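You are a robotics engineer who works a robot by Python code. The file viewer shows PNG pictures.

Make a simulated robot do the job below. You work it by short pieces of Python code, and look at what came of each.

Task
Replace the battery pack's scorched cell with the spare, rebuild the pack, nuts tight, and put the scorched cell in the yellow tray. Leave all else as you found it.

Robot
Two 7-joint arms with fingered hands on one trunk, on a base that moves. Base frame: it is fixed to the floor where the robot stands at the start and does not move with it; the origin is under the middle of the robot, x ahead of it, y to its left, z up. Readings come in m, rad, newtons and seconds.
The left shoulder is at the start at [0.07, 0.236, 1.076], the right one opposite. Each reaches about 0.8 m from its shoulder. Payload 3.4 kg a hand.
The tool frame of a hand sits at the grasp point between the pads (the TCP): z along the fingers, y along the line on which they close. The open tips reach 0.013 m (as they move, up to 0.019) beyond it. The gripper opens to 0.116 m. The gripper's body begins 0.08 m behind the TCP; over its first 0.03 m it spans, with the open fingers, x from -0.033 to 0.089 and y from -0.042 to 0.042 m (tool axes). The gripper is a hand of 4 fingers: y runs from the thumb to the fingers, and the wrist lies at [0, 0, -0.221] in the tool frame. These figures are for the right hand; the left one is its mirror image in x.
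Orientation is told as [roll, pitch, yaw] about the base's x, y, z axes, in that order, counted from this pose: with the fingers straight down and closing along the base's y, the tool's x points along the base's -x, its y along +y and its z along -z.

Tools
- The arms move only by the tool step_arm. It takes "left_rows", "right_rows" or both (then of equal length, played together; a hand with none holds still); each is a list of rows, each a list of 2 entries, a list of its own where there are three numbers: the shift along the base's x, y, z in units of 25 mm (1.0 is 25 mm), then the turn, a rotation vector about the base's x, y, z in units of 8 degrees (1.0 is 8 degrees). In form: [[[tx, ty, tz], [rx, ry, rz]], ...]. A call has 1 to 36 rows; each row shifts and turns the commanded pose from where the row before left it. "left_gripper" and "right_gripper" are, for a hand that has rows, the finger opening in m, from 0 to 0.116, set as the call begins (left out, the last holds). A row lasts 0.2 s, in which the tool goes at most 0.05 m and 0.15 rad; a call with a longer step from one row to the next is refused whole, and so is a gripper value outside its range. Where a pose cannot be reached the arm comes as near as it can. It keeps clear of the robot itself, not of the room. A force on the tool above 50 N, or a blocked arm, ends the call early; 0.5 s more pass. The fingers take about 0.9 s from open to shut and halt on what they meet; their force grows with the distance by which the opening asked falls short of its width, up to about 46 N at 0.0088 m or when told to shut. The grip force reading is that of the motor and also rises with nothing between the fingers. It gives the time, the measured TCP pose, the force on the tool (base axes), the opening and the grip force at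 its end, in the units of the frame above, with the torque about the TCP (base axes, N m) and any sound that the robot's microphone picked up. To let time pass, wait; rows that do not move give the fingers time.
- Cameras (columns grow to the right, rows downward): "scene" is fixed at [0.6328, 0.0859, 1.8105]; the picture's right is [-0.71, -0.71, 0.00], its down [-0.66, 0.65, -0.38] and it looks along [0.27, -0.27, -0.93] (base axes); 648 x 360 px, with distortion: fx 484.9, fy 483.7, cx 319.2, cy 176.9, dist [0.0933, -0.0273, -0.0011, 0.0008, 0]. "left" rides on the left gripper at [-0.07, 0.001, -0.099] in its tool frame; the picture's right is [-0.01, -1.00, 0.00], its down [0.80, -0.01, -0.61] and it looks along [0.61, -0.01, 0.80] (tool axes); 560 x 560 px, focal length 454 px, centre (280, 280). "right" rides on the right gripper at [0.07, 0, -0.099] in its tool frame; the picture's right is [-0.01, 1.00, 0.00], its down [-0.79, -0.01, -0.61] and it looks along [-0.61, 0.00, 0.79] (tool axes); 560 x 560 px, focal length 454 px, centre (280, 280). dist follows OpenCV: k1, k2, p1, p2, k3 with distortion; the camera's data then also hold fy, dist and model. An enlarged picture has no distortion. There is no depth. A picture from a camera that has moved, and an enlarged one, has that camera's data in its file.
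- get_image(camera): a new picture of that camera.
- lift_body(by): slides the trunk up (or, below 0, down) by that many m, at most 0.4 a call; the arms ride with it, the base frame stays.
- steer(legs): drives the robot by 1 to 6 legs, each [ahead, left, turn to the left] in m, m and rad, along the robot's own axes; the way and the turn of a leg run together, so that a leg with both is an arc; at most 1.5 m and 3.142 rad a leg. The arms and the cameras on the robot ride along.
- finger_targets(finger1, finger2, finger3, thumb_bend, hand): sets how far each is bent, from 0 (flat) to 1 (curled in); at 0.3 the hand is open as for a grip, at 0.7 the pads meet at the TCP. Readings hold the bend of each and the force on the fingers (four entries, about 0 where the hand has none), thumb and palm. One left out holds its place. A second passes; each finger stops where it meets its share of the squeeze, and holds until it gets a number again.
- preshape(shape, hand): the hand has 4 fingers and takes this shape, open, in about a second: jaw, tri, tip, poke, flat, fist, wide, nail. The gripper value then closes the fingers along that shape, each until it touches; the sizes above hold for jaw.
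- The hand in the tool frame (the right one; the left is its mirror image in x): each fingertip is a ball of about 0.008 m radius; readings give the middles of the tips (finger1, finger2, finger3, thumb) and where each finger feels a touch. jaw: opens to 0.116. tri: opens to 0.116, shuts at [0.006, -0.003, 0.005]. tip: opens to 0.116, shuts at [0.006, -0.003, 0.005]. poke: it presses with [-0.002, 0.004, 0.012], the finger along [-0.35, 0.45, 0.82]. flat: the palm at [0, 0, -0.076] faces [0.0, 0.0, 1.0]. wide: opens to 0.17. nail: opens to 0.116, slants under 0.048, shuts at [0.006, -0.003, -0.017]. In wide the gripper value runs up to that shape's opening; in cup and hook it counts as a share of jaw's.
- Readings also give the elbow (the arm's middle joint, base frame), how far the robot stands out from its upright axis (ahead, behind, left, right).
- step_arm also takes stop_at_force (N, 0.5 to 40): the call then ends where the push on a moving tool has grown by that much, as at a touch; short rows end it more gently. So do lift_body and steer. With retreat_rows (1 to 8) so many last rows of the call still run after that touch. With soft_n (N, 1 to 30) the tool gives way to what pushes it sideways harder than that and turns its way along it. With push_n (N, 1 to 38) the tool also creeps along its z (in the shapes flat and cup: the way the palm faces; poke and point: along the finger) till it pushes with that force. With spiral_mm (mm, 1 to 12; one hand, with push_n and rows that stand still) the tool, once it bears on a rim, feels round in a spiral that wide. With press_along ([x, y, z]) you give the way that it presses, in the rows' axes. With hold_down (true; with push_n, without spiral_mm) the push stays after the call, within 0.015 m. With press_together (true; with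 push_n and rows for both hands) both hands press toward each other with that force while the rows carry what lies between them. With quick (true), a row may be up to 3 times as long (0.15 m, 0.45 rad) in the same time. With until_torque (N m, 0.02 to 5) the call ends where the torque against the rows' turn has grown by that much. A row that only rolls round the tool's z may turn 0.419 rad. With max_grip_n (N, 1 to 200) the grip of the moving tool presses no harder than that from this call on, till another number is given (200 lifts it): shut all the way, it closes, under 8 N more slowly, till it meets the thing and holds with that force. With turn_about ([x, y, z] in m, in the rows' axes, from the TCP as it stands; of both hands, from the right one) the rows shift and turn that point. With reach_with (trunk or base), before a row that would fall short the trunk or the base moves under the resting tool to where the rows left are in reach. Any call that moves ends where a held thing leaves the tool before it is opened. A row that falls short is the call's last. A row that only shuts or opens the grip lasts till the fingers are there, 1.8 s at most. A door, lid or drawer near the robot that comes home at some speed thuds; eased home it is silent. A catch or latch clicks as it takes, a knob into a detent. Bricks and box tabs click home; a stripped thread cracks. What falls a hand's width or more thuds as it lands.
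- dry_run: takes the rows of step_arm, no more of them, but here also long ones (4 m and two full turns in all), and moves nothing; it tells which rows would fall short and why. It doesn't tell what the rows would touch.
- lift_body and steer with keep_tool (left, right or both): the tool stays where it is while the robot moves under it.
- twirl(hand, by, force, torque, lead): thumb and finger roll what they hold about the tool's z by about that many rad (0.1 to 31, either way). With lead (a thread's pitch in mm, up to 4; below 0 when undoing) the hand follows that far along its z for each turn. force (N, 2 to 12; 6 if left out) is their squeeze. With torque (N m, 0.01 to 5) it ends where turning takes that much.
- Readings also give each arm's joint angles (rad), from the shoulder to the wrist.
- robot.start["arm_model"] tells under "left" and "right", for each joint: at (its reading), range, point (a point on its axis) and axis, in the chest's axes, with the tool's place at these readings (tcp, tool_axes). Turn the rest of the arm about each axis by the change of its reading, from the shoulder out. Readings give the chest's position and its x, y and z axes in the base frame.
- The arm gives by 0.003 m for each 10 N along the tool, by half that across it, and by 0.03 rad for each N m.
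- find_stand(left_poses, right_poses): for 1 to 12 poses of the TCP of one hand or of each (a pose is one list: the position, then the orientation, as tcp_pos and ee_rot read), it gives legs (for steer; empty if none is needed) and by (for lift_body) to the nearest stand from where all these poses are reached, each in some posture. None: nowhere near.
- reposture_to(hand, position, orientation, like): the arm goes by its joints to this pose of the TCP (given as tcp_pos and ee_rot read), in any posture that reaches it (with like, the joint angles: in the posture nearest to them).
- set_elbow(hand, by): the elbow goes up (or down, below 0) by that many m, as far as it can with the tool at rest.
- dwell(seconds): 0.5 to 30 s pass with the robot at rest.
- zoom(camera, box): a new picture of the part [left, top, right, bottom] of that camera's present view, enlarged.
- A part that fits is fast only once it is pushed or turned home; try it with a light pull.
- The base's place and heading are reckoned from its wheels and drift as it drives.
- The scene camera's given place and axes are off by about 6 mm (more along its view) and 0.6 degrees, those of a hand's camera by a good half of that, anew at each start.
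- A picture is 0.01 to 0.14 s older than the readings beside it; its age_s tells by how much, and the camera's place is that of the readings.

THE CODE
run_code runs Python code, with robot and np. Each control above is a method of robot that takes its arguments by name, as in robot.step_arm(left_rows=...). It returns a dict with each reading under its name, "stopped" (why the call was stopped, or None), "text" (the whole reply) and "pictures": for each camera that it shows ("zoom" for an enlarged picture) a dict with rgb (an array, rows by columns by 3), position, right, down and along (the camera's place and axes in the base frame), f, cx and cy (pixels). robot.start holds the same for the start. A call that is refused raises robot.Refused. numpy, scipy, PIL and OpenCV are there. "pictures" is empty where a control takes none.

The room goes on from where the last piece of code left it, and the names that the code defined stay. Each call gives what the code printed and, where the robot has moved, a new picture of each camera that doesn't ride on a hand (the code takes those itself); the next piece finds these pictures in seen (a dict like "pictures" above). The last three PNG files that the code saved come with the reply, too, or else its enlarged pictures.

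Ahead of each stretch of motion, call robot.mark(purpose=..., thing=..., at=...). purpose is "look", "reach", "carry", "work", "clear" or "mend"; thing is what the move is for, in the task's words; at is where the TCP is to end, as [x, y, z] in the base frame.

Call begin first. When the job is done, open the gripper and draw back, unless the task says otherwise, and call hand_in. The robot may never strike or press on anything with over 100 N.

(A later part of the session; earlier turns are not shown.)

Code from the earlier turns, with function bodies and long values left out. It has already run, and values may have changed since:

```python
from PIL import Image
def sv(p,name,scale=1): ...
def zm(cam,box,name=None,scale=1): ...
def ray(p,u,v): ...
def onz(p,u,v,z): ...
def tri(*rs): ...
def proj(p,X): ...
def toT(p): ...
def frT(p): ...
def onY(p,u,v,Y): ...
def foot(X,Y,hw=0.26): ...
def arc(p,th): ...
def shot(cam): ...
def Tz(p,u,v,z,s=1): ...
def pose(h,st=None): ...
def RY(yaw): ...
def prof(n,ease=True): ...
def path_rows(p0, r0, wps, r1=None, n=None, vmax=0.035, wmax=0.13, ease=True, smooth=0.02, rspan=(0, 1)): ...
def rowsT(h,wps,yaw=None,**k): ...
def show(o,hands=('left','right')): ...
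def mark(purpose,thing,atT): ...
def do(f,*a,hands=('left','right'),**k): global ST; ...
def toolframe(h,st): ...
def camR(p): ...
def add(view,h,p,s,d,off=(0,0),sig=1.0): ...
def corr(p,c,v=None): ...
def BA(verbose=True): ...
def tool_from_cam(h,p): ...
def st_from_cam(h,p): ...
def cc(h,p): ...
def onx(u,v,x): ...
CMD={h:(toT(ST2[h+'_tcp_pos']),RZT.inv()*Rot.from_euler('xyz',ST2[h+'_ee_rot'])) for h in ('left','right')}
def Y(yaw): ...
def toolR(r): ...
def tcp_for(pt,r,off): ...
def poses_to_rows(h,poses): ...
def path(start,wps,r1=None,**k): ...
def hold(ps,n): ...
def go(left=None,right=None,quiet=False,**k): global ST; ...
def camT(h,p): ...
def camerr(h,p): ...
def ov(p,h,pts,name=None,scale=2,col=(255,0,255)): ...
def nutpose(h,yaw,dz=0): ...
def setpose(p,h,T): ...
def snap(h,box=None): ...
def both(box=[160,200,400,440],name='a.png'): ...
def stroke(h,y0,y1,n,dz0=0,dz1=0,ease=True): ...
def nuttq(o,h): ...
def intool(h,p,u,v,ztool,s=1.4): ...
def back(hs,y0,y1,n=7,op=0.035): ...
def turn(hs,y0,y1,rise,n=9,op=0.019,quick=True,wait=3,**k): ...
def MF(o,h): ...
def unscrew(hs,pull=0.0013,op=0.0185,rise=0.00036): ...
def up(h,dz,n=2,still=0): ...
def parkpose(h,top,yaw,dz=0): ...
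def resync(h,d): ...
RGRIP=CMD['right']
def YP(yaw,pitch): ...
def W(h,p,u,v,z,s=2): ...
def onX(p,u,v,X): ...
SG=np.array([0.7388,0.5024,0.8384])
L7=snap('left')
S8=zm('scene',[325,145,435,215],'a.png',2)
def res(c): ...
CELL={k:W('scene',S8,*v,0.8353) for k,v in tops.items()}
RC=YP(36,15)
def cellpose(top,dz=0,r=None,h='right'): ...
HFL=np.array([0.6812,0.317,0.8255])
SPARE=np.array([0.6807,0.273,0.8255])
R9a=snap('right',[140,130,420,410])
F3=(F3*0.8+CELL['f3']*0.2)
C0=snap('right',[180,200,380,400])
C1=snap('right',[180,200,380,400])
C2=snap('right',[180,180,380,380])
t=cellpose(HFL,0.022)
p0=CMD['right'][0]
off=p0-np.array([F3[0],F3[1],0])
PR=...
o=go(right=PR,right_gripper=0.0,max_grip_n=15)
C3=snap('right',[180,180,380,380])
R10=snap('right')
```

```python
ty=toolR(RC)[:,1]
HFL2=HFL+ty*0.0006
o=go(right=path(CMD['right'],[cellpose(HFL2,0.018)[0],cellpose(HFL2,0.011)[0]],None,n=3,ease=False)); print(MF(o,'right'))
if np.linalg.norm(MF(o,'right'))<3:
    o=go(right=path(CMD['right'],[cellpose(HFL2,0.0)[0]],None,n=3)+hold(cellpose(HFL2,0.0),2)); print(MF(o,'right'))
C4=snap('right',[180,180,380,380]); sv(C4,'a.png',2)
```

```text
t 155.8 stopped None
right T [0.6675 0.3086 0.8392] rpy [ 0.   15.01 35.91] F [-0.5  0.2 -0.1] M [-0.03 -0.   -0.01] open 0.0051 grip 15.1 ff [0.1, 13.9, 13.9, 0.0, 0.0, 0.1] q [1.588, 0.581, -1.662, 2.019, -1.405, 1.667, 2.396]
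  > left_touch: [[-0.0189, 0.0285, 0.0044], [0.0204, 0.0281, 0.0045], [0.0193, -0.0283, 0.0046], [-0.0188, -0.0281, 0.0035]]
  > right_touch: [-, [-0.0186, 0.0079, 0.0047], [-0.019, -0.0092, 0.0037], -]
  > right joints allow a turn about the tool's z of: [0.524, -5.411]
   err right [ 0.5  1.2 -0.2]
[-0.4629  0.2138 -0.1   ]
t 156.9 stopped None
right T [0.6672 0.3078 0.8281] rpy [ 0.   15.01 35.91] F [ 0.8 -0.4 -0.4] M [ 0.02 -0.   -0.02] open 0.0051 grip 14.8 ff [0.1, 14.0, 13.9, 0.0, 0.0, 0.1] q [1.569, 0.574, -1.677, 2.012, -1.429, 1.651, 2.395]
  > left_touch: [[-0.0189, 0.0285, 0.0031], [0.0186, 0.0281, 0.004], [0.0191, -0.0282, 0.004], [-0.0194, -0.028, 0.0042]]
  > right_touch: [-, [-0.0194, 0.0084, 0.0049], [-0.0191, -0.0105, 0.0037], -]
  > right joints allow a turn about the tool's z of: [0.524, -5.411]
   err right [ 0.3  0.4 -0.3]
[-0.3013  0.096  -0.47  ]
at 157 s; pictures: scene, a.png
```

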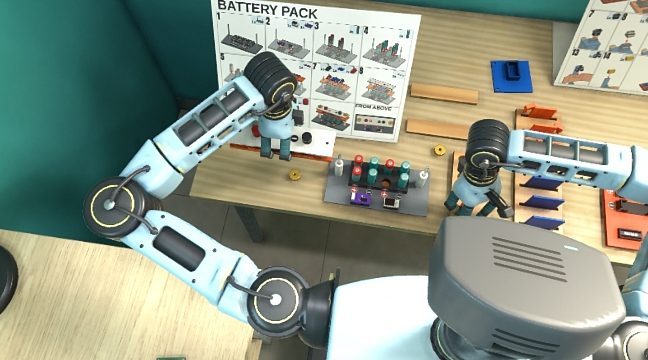

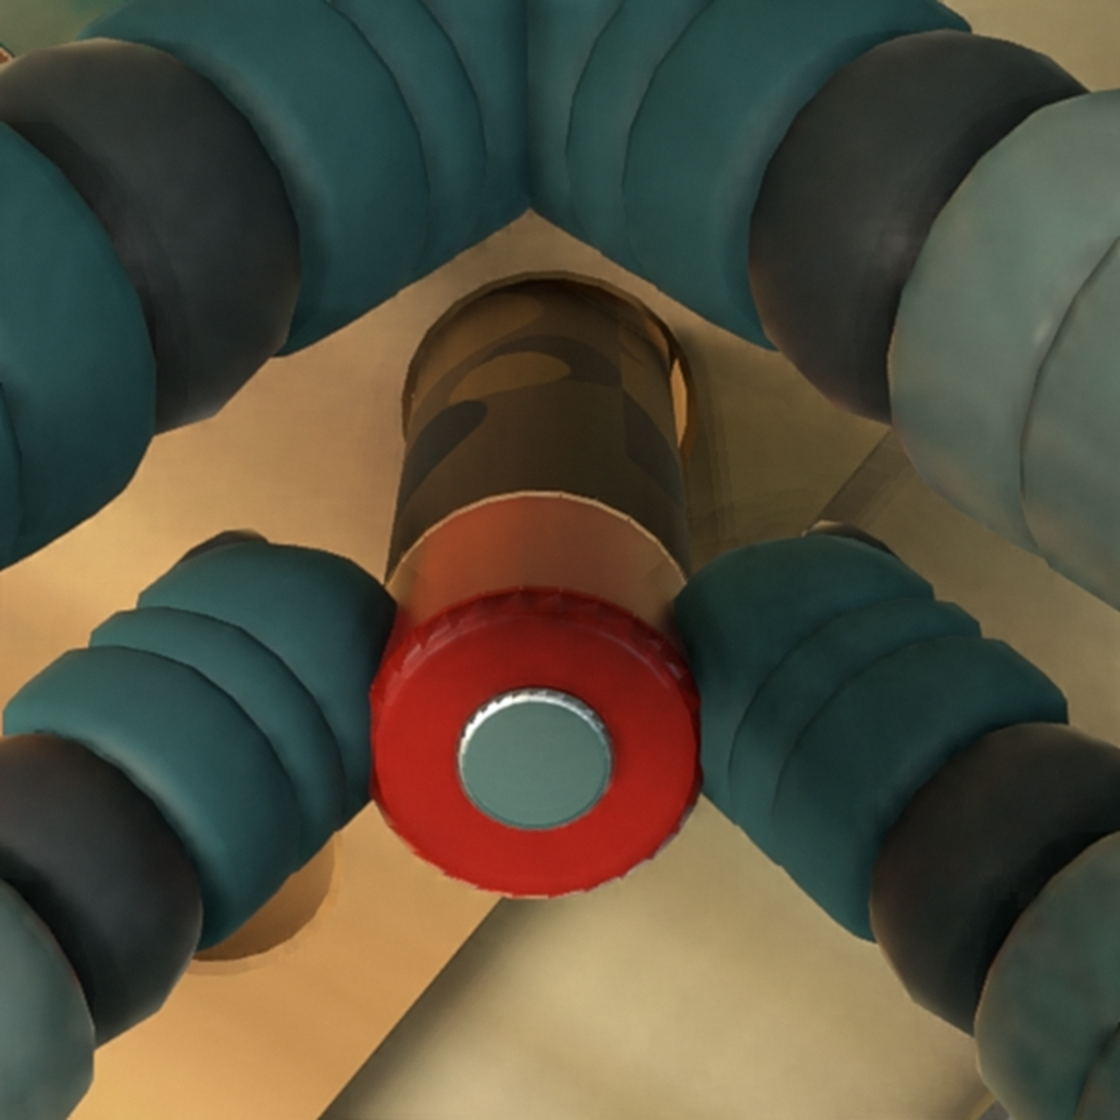

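```python
mark('clear','scorched cell',cellpose(HFL2,0.022)[0])
PR=[cellpose(HFL2,-0.0007)]*3
SP=np.array([0.6798,0.2725,0.8255])
o=go(right=PR,right_gripper=0.0245,quiet=True)
C5=snap('right',[180,180,380,380])
mark('reach','spare cell',cellpose(SP)[0])
PR=path(CMD['right'],[cellpose(HFL2,0.027)[0],cellpose(SP,0.027)[0],cellpose(SP,0.020)[0]],None,n=7,smooth=0.008)
o=go(right=PR)
R11=snap('right',[140,130,420,410]); ov(R11,'right',[SP,HFL2],'a.png'); sv(C5,'b.png')
```

```text
t 160.1 stopped None
right T [0.6658 0.264  0.8489] rpy [-0.   14.9  35.91] F [ 0.3 -0.5  0. ] M [-0.01 -0.03  0.01] open 0.0233 grip 0.1 ff [0.1, 0.0, 0.1, 0.0, 0.1, 0.1] q [1.602, 0.745, -1.648, 2.107, -1.405, 1.7, 2.323]
  > left_touch: [[-0.0189, 0.0275, 0.0045], [0.0193, 0.028, 0.0038], [0.0189, -0.0279, 0.0042], [-0.0188, -0.0281, 0.0045]]
  > right joints allow a turn about the tool's z of: [0.698, -5.236]
   err right [-0.1  1.6  0.5]
at 160 s; pictures: scene, a.png, b.png
```

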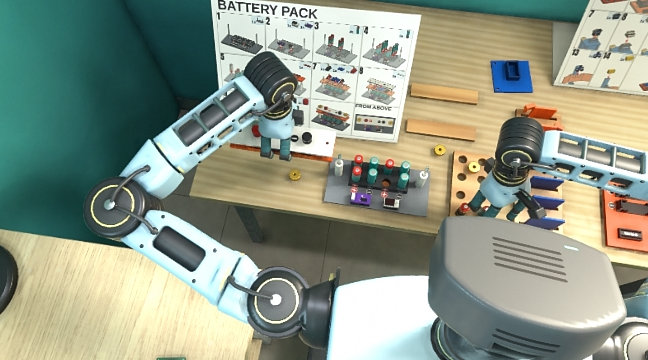

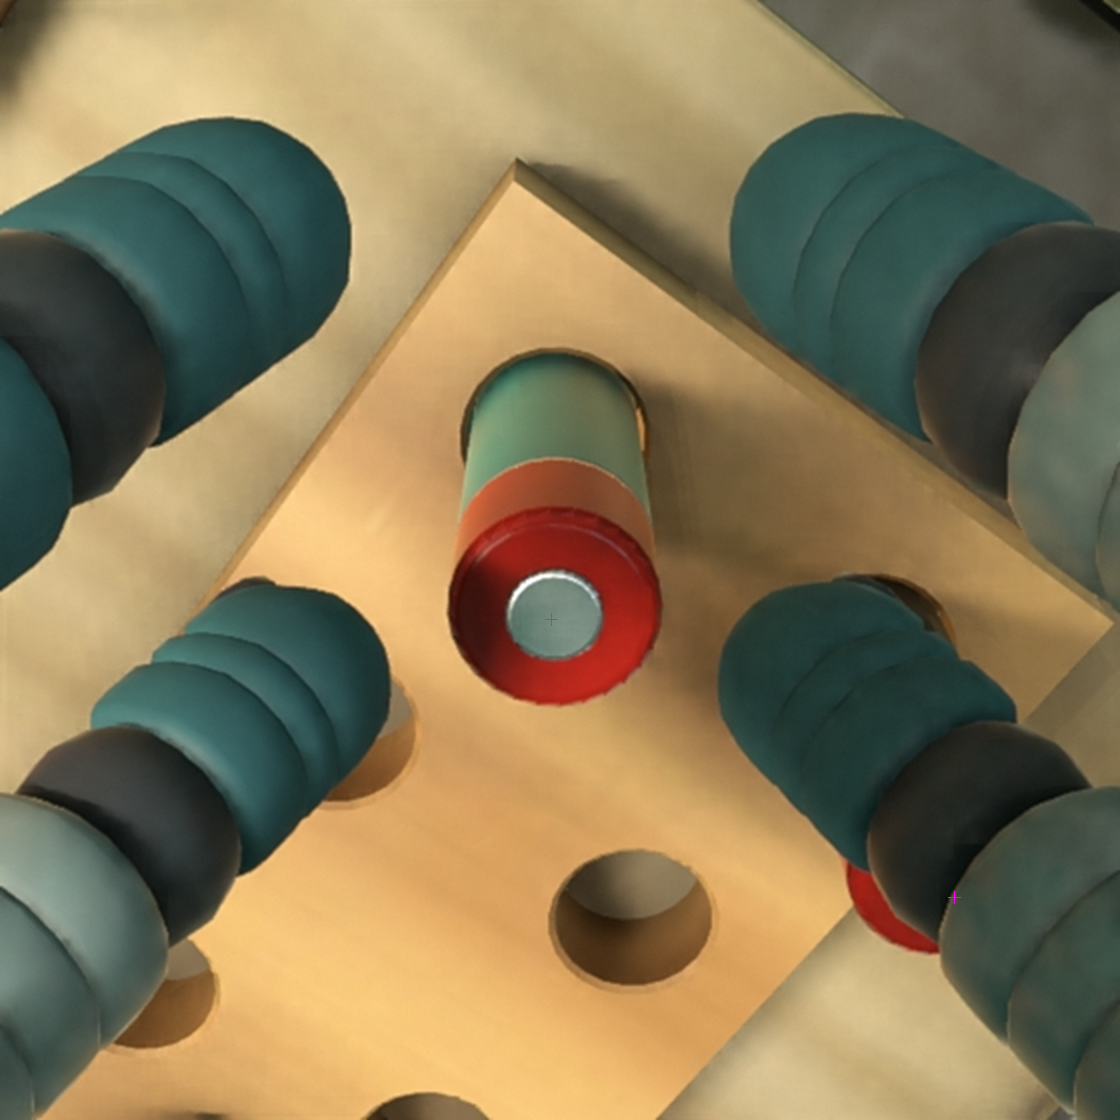

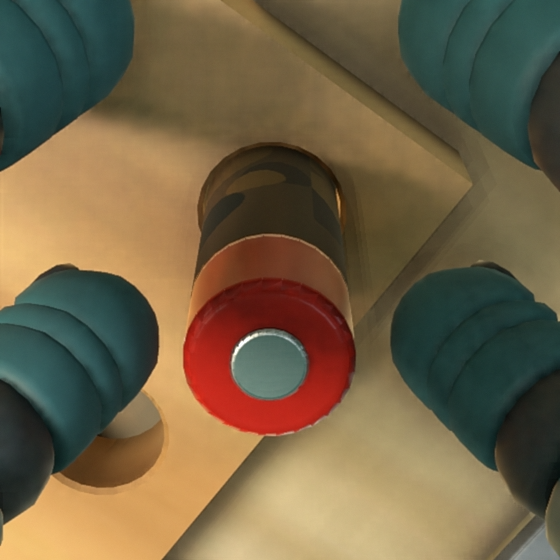

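```python
SP=W('right',R11,555,615,0.8255); print(SP)
fw=np.array([np.cos(np.radians(36)),np.sin(np.radians(36)),0])
SPg=SP+fw*0.0005
o=go(right=path(CMD['right'],[cellpose(SPg,0.010)[0],cellpose(SPg,-0.0007)[0]],None,n=4),quiet=True)
C6=snap('right',[180,180,380,380])
o=go(right=hold(CMD['right'],4),right_gripper=0.0,max_grip_n=15); print(MF(o,'right'))
C7=snap('right',[180,180,380,380])
Image.fromarray(np.hstack([C6['rgb'],C7['rgb']])).resize((1568,784),Image.LANCZOS).save('a.png')
```

```text
[0.6793 0.2725 0.8255]
t 163.1 stopped None
right T [0.6657 0.2633 0.8286] rpy [ 0.   15.01 35.91] F [ 0.2 -0.8 -0.4] M [0. 0. 0.] open 0.0041 grip 14.7 ff [0.0, 12.1, 12.8, 0.0, 0.0, 0.0] q [1.564, 0.745, -1.679, 2.108, -1.459, 1.665, 2.323]
  > left_touch: [[-0.0189, 0.0283, 0.0041], [0.0188, 0.0287, 0.0036], [0.0189, -0.0275, 0.0044], [-0.0187, -0.028, 0.0041]]
  > right_touch: [-, [-0.0196, 0.01, 0.0035], [-0.0185, -0.0084, 0.0042], -]
  > right joints allow a turn about the tool's z of: [0.698, -5.236]
   err right [-0.2  0.6  0.9]
[ 0.071  -0.2251 -0.15  ]
at 163 s; pictures: scene, a.png
```

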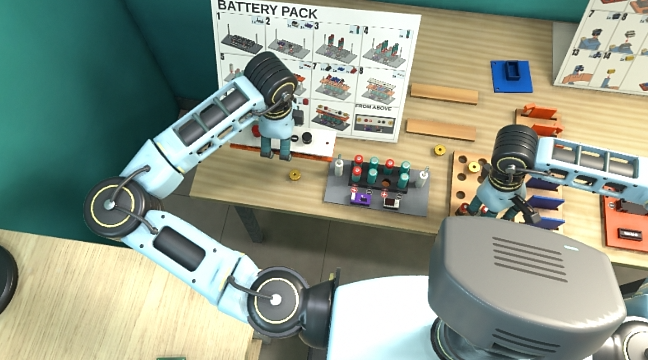

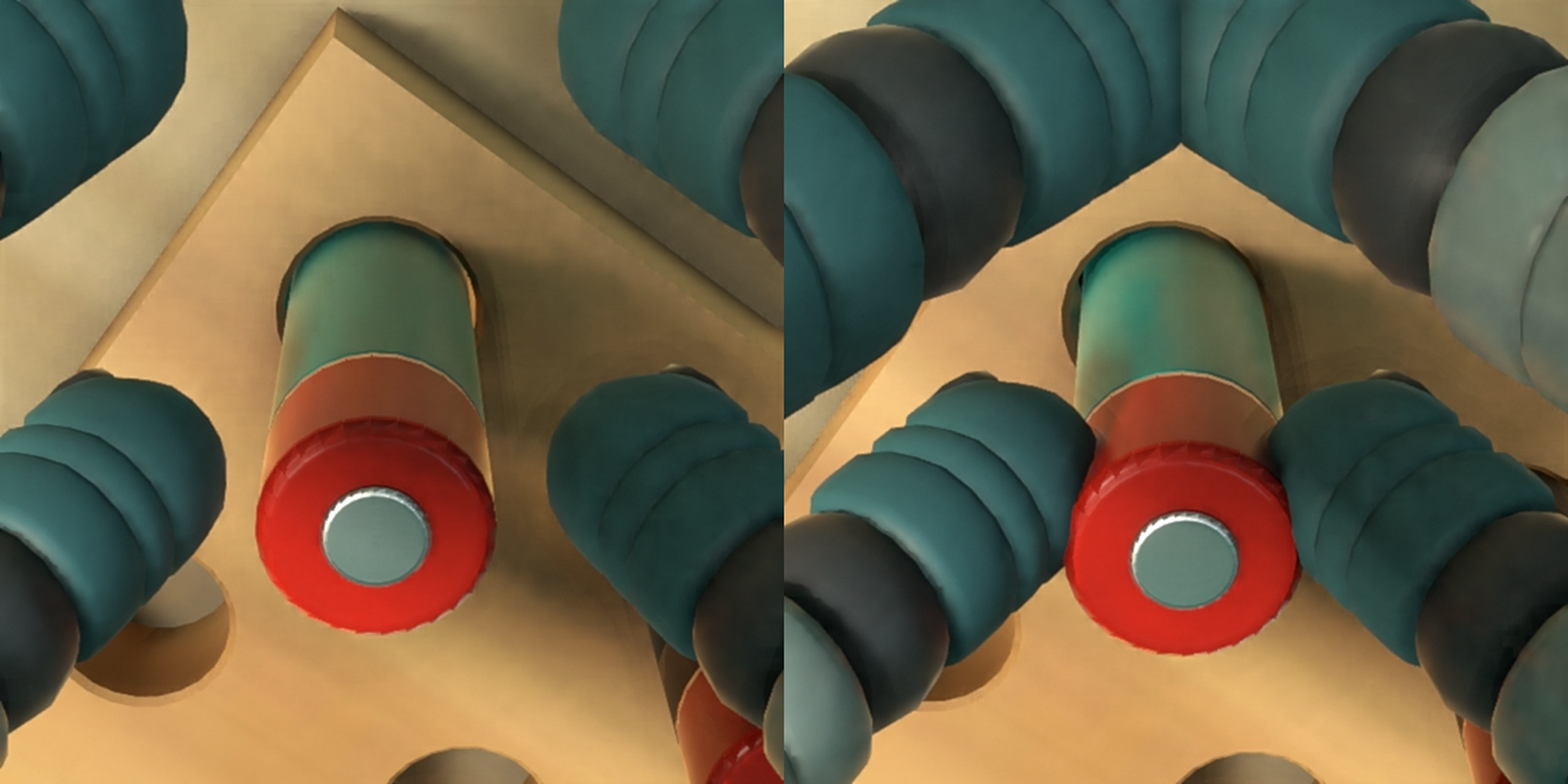

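```python
mark('carry','spare cell',cellpose(F3)[0])
PR=path(CMD['right'],[cellpose(SPg,0.02)[0]],None,n=3,ease=False)
PR+=path(PR[-1],[cellpose(SPg,0.092)[0],cellpose(F3,0.085)[0],cellpose(F3,0.0233)[0]],None,n=16,smooth=0.016)
print(robot.dry_run(right_rows=poses_to_rows('right',PR))['text'].split('\n')[0])
o=go(right=PR)
C8=snap('right',[180,180,380,380])
Image.fromarray(np.hstack([C2['rgb'],C8['rgb']])).resize((1568,784),Image.LANCZOS).save('a.png')
C8z=snap('right',[235,200,325,290]); sv(C8z,'b.png',2)
```

```text
every row is in reach
t 167.5 stopped None
right T [0.7123 0.4738 0.8604] rpy [ 0.   15.01 35.91] F [-0.7 -0.2  0.3] M [-0.01  0.06  0.03] open 0.0041 grip 15.3 ff [0.1, 12.2, 12.4, 0.0, 0.0, 0.0] q [1.667, -0.056, -1.682, 1.323, -1.274, 1.669, 2.325]
  > left_touch: [[-0.0183, 0.0278, 0.0046], [0.0186, 0.0276, 0.0044], [0.0188, -0.028, 0.0044], [-0.0187, -0.0276, 0.0038]]
  > right_touch: [-, [-0.02, 0.01, 0.0033], [-0.0186, -0.0083, 0.0033], -]
  > right joints allow a turn about the tool's z of: [0.698, -5.236]
   err right [ 0.3  1.6 -1.1]
at 168 s; pictures: scene, a.png, b.png
```

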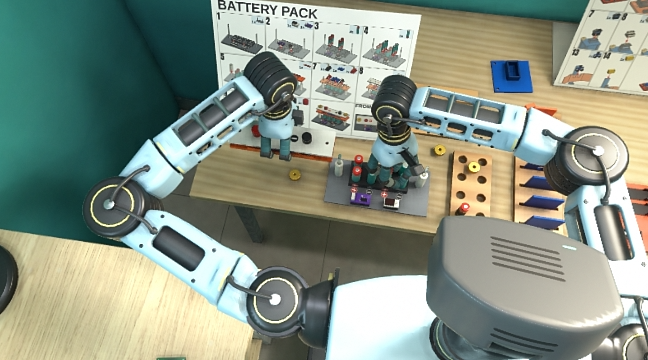

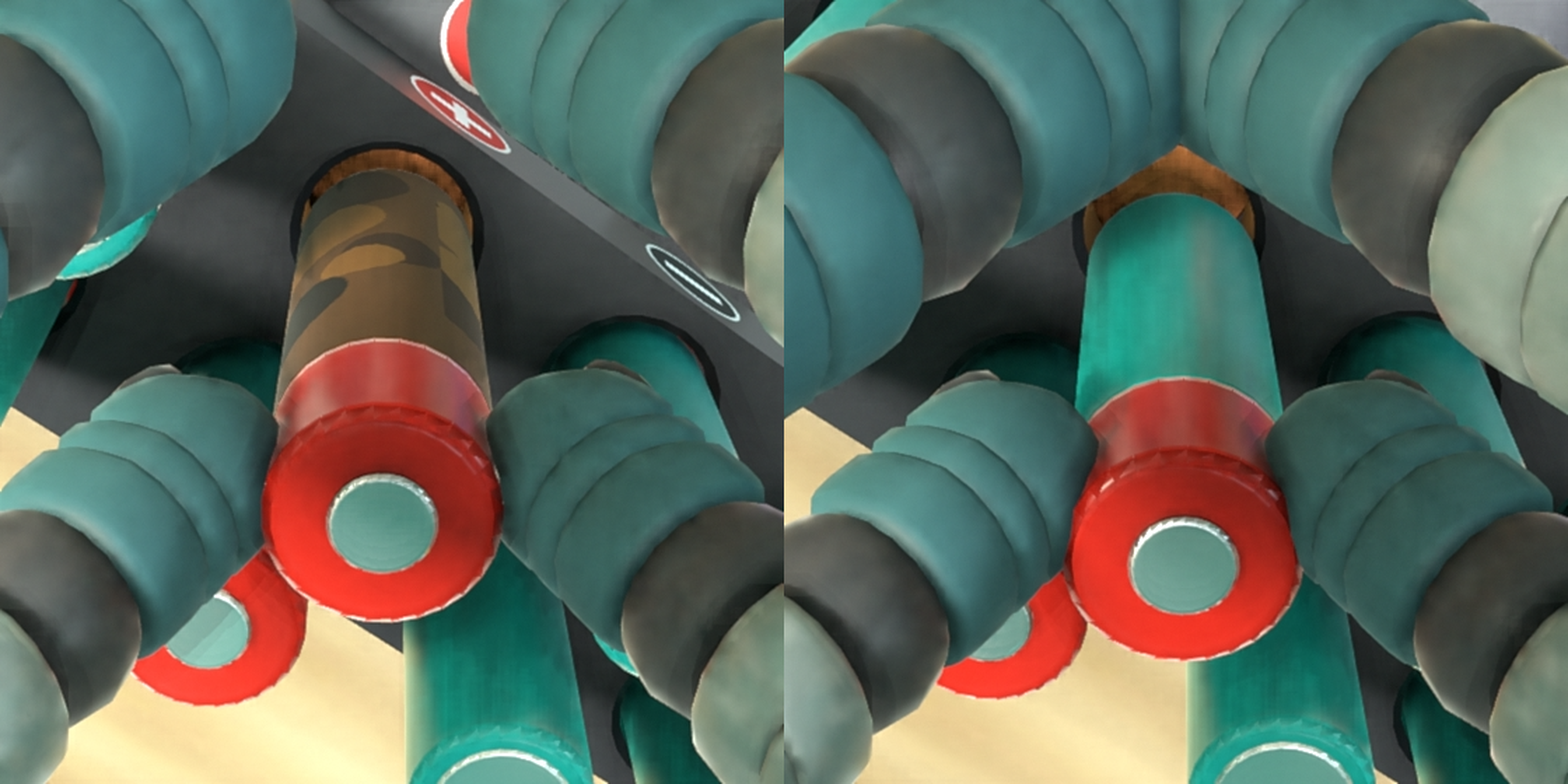

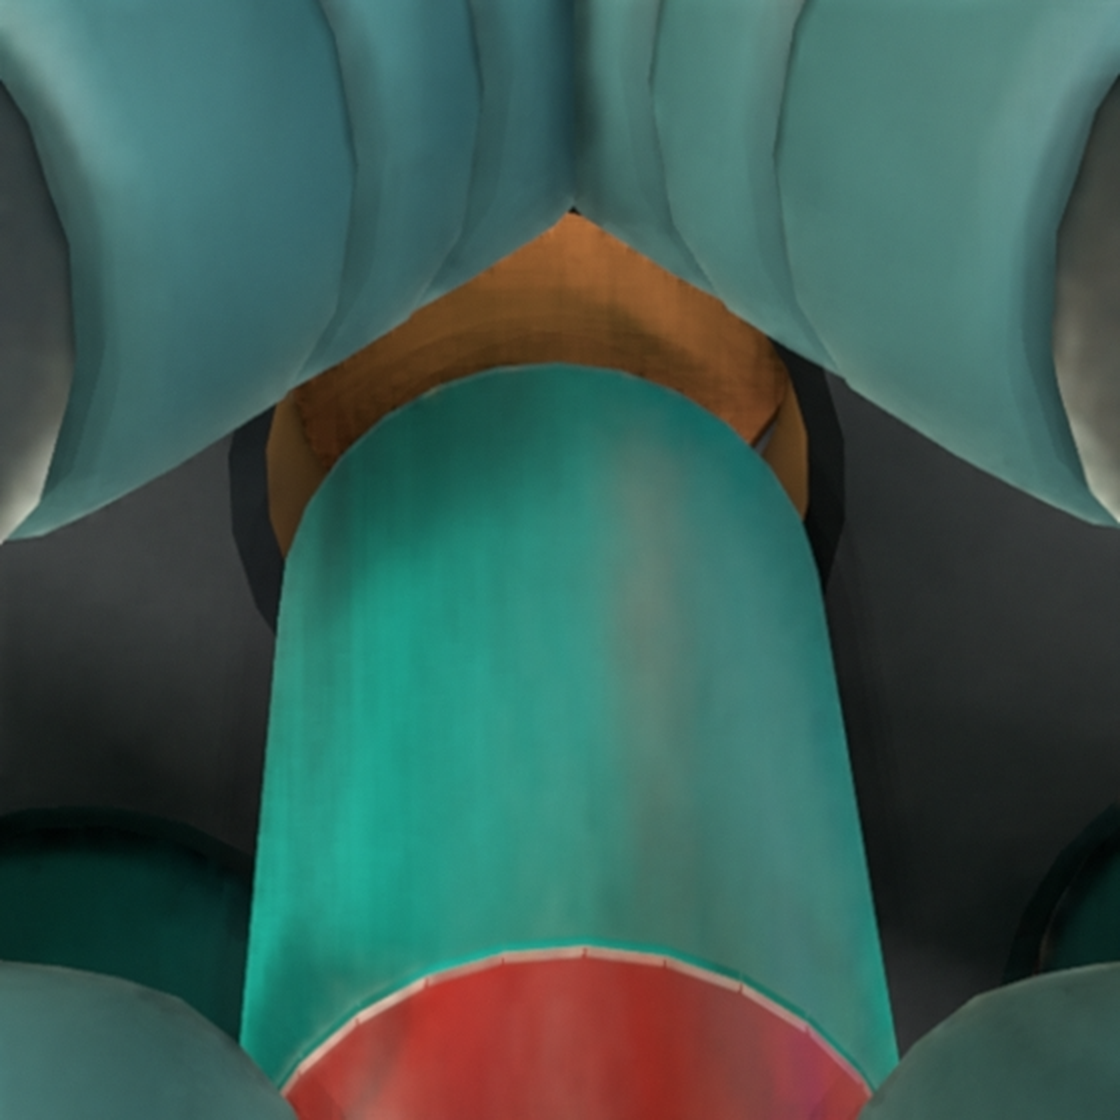

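```python
F3i=F3-fw*0.0028-ty*0.0006
o=go(right=path(CMD['right'],[cellpose(F3i,0.0205)[0],cellpose(F3i,0.012)[0]],None,n=4,ease=False,smooth=0.001)+hold(cellpose(F3i,0.012),0)); print(MF(o,'right'))
C9=snap('right',[180,180,380,380])
if np.linalg.norm(MF(o,'right'))<3:
    o=go(right=path(CMD['right'],[cellpose(F3i,-0.0012)[0]],None,n=4)+hold(cellpose(F3i,-0.0012),2)); print(MF(o,'right'))
C10=snap('right',[180,180,380,380])
Image.fromarray(np.hstack([C9['rgb'],C10['rgb']])).resize((1568,784),Image.LANCZOS).save('a.png')
```

```text
t 168.9 stopped None
right T [0.7094 0.4717 0.8493] rpy [ 0.   15.01 35.91] F [ 0.2  0.3 -0.7] M [0.   0.02 0.01] open 0.0041 grip 15.1 ff [0.1, 12.2, 12.5, 0.0, 0.0, 0.0] q [1.651, -0.045, -1.696, 1.346, -1.286, 1.648, 2.334]
  > left_touch: [[-0.0183, 0.0284, 0.0045], [0.0191, 0.0282, 0.0038], [0.0184, -0.0279, 0.0042], [-0.019, -0.0281, 0.0046]]
  > right_touch: [-, [-0.02, 0.0107, 0.003], [-0.0189, -0.008, 0.0041], -]
  > right joints allow a turn about the tool's z of: [0.698, -5.236]
   err right [-0.7  1.7 -0.9]
[ 0.2357  0.3232 -0.7   ]
t 170.3 stopped None
right T [0.71   0.4708 0.8361] rpy [-0.   14.9  35.91] F [0.7 0.1 1.4] M [0.03 0.04 0.01] open 0.0041 grip 14.7 ff [0.1, 12.5, 12.8, 0.1, 0.0, 0.0] q [1.63, -0.047, -1.716, 1.344, -1.304, 1.627, 2.33]
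  > left_touch: [[-0.0192, 0.0281, 0.0042], [0.0191, 0.0284, 0.0038], [0.0189, -0.028, 0.0033], [-0.0186, -0.0273, 0.0038]]
  > right_touch: [-, [-0.0199, 0.0104, 0.0035], [-0.0191, -0.0079, 0.0036], -]
  > right joints allow a turn about the tool's z of: [0.698, -5.236]
   err right [-0.1  0.7 -0.9]
[-0.2616  0.1165  0.29  ]
at 170 s; pictures: scene, a.png
```

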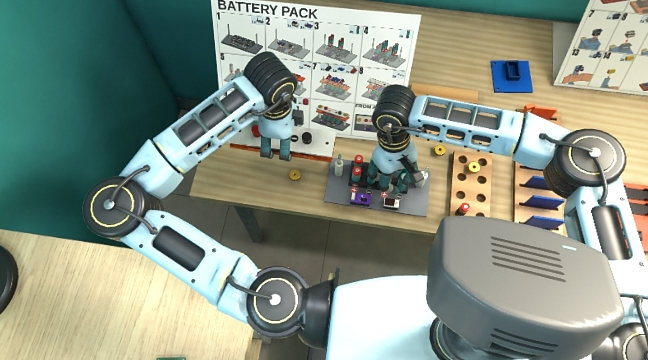

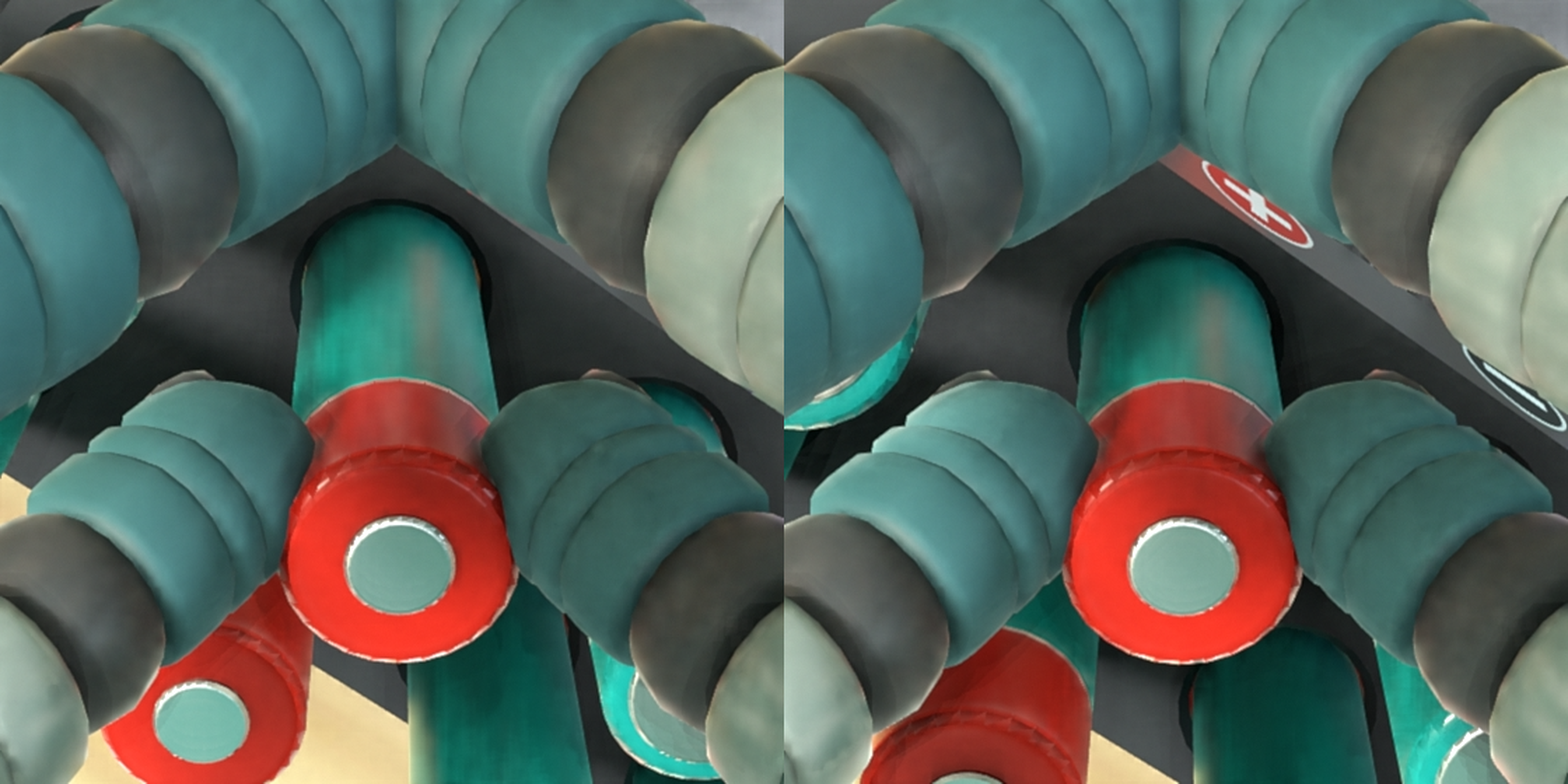

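```python
mark('work','spare cell',cellpose(F3i,-0.0025)[0])
o=go(right=[cellpose(F3i,-0.0025)]*3); print(MF(o,'right'))
mark('clear','spare cell',cellpose(F3i,0.04)[0])
PR=hold(cellpose(F3i+fw*0.001,-0.0015),3)+path(cellpose(F3i+fw*0.001,-0.0015),[cellpose(F3i+fw*0.001,0.022)[0]],None,n=3,ease=False)
o=go(right=PR,right_gripper=0.0235,quiet=True)
C11=snap('right',[140,130,420,410]); ov(C11,'right',list(CELL.values()),'a.png')
mark('reach','right nut',RGRIP[0])
p0=CMD['right'][0]
PR=path(CMD['right'],[[p0[0],p0[1],0.91],[RGRIP[0][0],RGRIP[0][1],0.91],[RGRIP[0][0],RGRIP[0][1],0.885]],Y(120),n=17,smooth=0.025,rspan=(0.1,1))
o=go(right=PR,right_gripper=0.036)
R12=snap('right'); sv(R12,'b.png',2); S12=zm('scene',[325,145,435,215],'c.png',2)
```

```text
t 171.0 stopped None
right T [0.7097 0.4714 0.8367] rpy [-0.   14.9  35.91] F [ 0.7 -0.1  1.3] M [-0.01 -0.04 -0.01] open 0.0041 grip 15.4 ff [0.1, 12.8, 13.6, 0.0, 0.0, 0.0] q [1.63, -0.051, -1.716, 1.339, -1.304, 1.627, 2.328]
  > left_touch: [[-0.0188, 0.0281, 0.0046], [0.0185, 0.0284, 0.0045], [0.0189, -0.0283, 0.0033], [-0.0186, -0.0278, 0.0042]]
  > right_touch: [-, [-0.02, 0.0093, 0.0031], [-0.0187, -0.0077, 0.0041], -]
  > right joints allow a turn about the tool's z of: [0.698, -5.236]
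   err right [-0.4  1.3  1. ]
[ 0.2027 -0.1973  1.97  ]
t 176.6 stopped None
right T [0.8049 0.2804 0.8854] rpy [ -0.06  -0.11 119.9 ] F [0.7 0.5 1.3] M [ 0.01 -0.01  0.  ] open 0.0364 grip 0.0 ff [0.1, 0.0, 0.0, 0.1, 0.1, 0.1] q [1.646, 0.66, -1.569, 1.733, -1.508, 1.602, 0.564]
  > left_touch: [[-0.019, 0.0284, 0.0042], [0.0196, 0.0276, 0.0035], [0.0194, -0.0275, 0.0041], [-0.0198, -0.0284, 0.0041]]
  > right joints allow a turn about the tool's z of: [2.443, -3.491]
   err right [ 0.6 -0.   0.4]
at 177 s; pictures: scene, a.png, b.png, c.png
```

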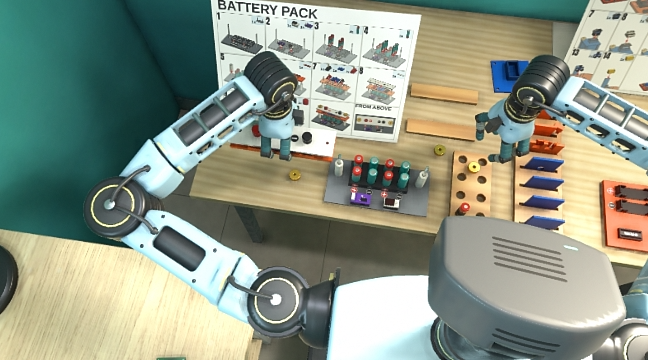

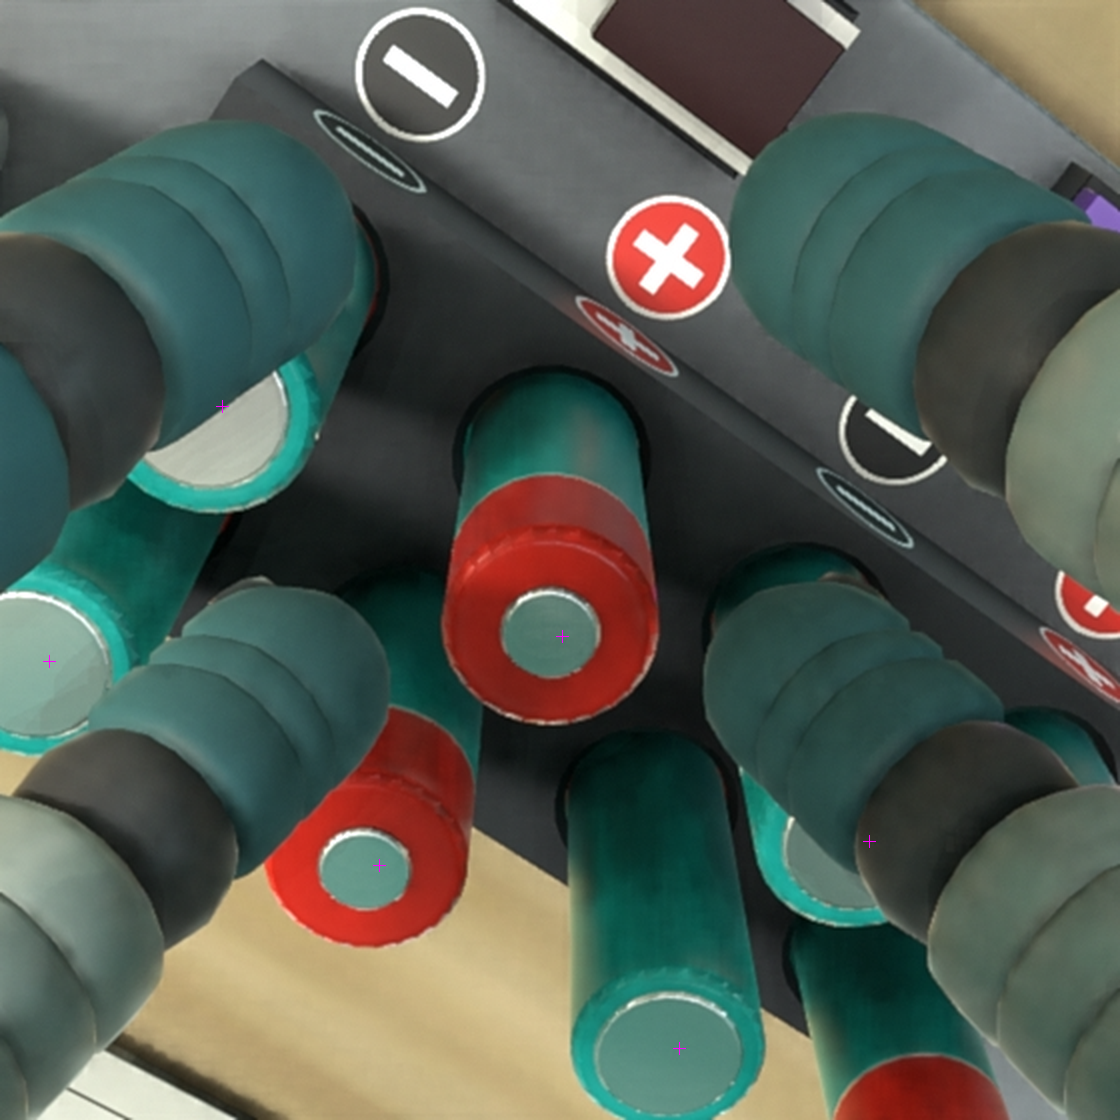

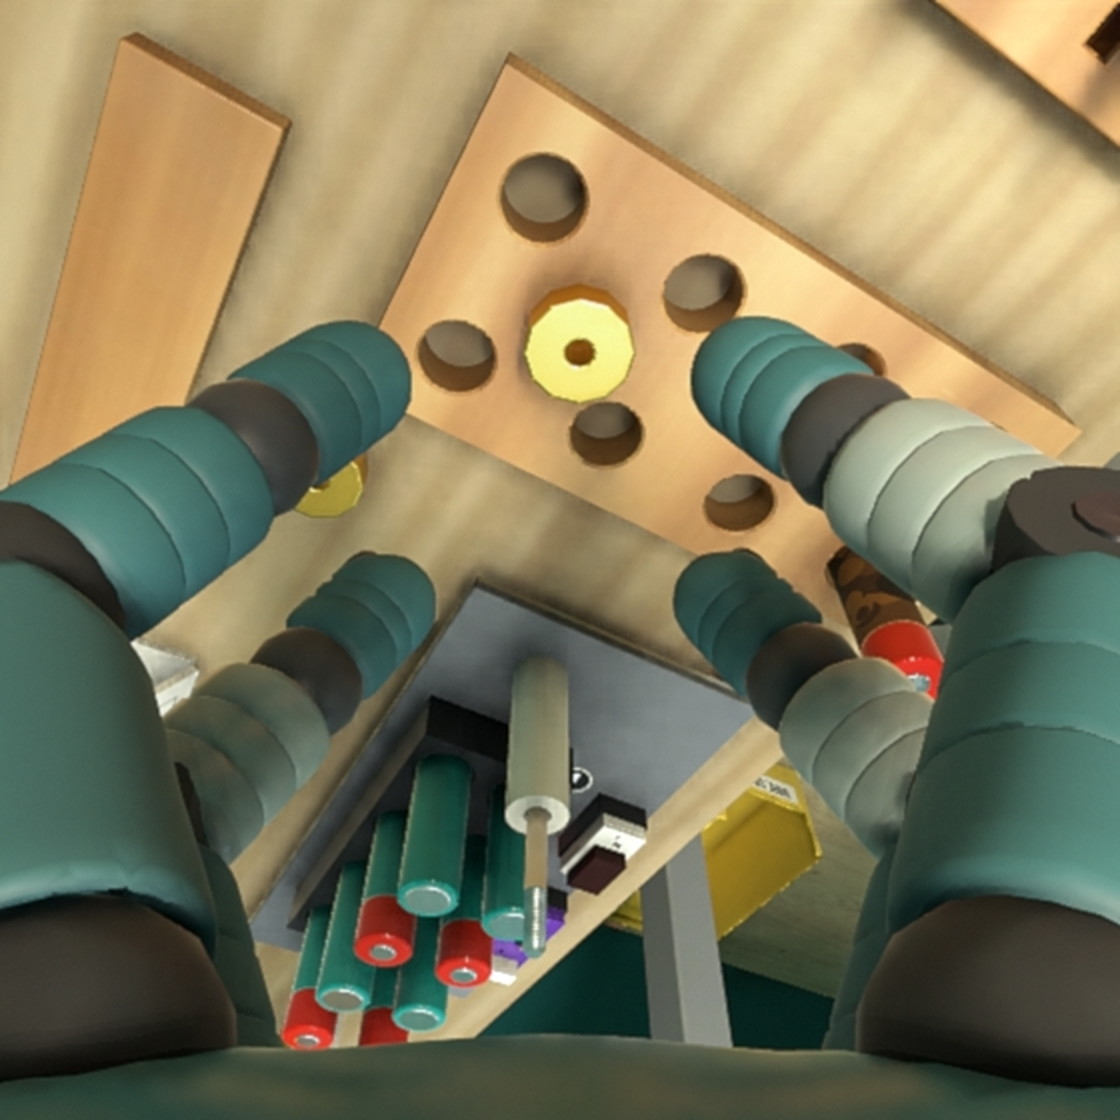

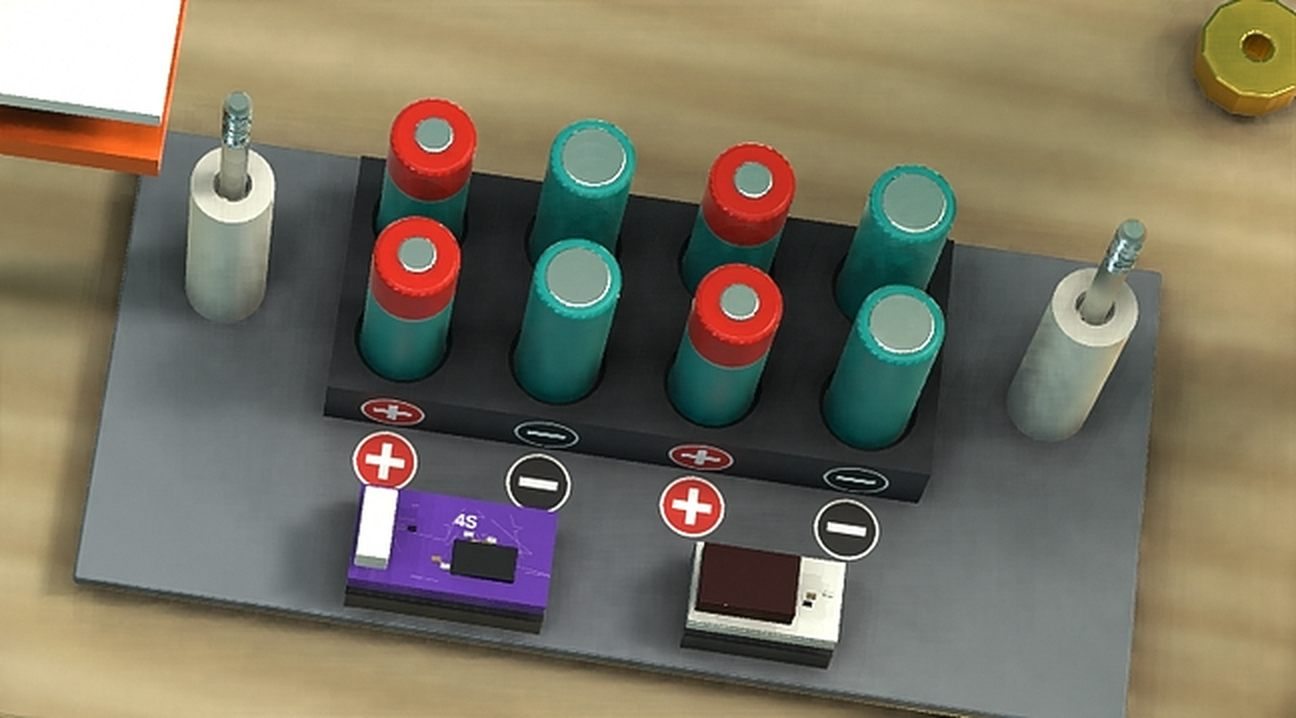

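```python
mark('carry','top stack (holder, bus plates, lid)',SG)
PL=path(CMD['left'],[SG+[0,0,0.066],SG+[0,0,0.0465]],None,n=12,smooth=0.015)
o=go(PL)
S13=zm('scene',[325,140,435,210],'a.png',2); L9=snap('left'); R13=snap('right',[190,400,350,540]); sv(R13,'b.png',2)
Image.fromarray(np.hstack([L7['rgb'],L9['rgb']])).resize((1568,784),Image.LANCZOS).save('c.png')
print('ref holes',W('scene',S8,181,72,0.872,1.5),W('scene',S8,854,166,0.872,1.5))
print('ref corners',W('scene',S8,115,162,0.872,1.5),W('scene',S8,900,268,0.872,1.5),W('scene',S8,914,78,0.872,1.5))
```

```text
t 179.5 stopped None
left T [0.7384 0.5023 0.887 ] rpy [-0.11  0.   89.37] F [ 0.6 -0.8 -2.9] M [ 0.03  0.   -0.01] open 0.0508 grip 11.5 ff [10.6, 9.6, 9.8, 0.0, 10.3, 0.0] q [1.625, 0.661, -1.527, 1.969, -1.506, 1.625, 1.29]
  > left_touch: [[-0.0189, 0.0275, 0.004], [0.0189, 0.0283, 0.0041], [0.0181, -0.0282, 0.0039], [-0.0194, -0.0294, 0.005]]
  > left joints allow a turn about the tool's z of: [4.189, -1.745]
   err left [-0.4 -0.1  2.1]
ref holes [0.7407 0.5913 0.872 ] [0.7395 0.4073 0.872 ]
ref corners [0.7114 0.6054 0.872 ] [0.7115 0.3932 0.872 ] [0.7681 0.3929 0.872 ]
at 180 s; pictures: scene, a.png, b.png, c.png
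```

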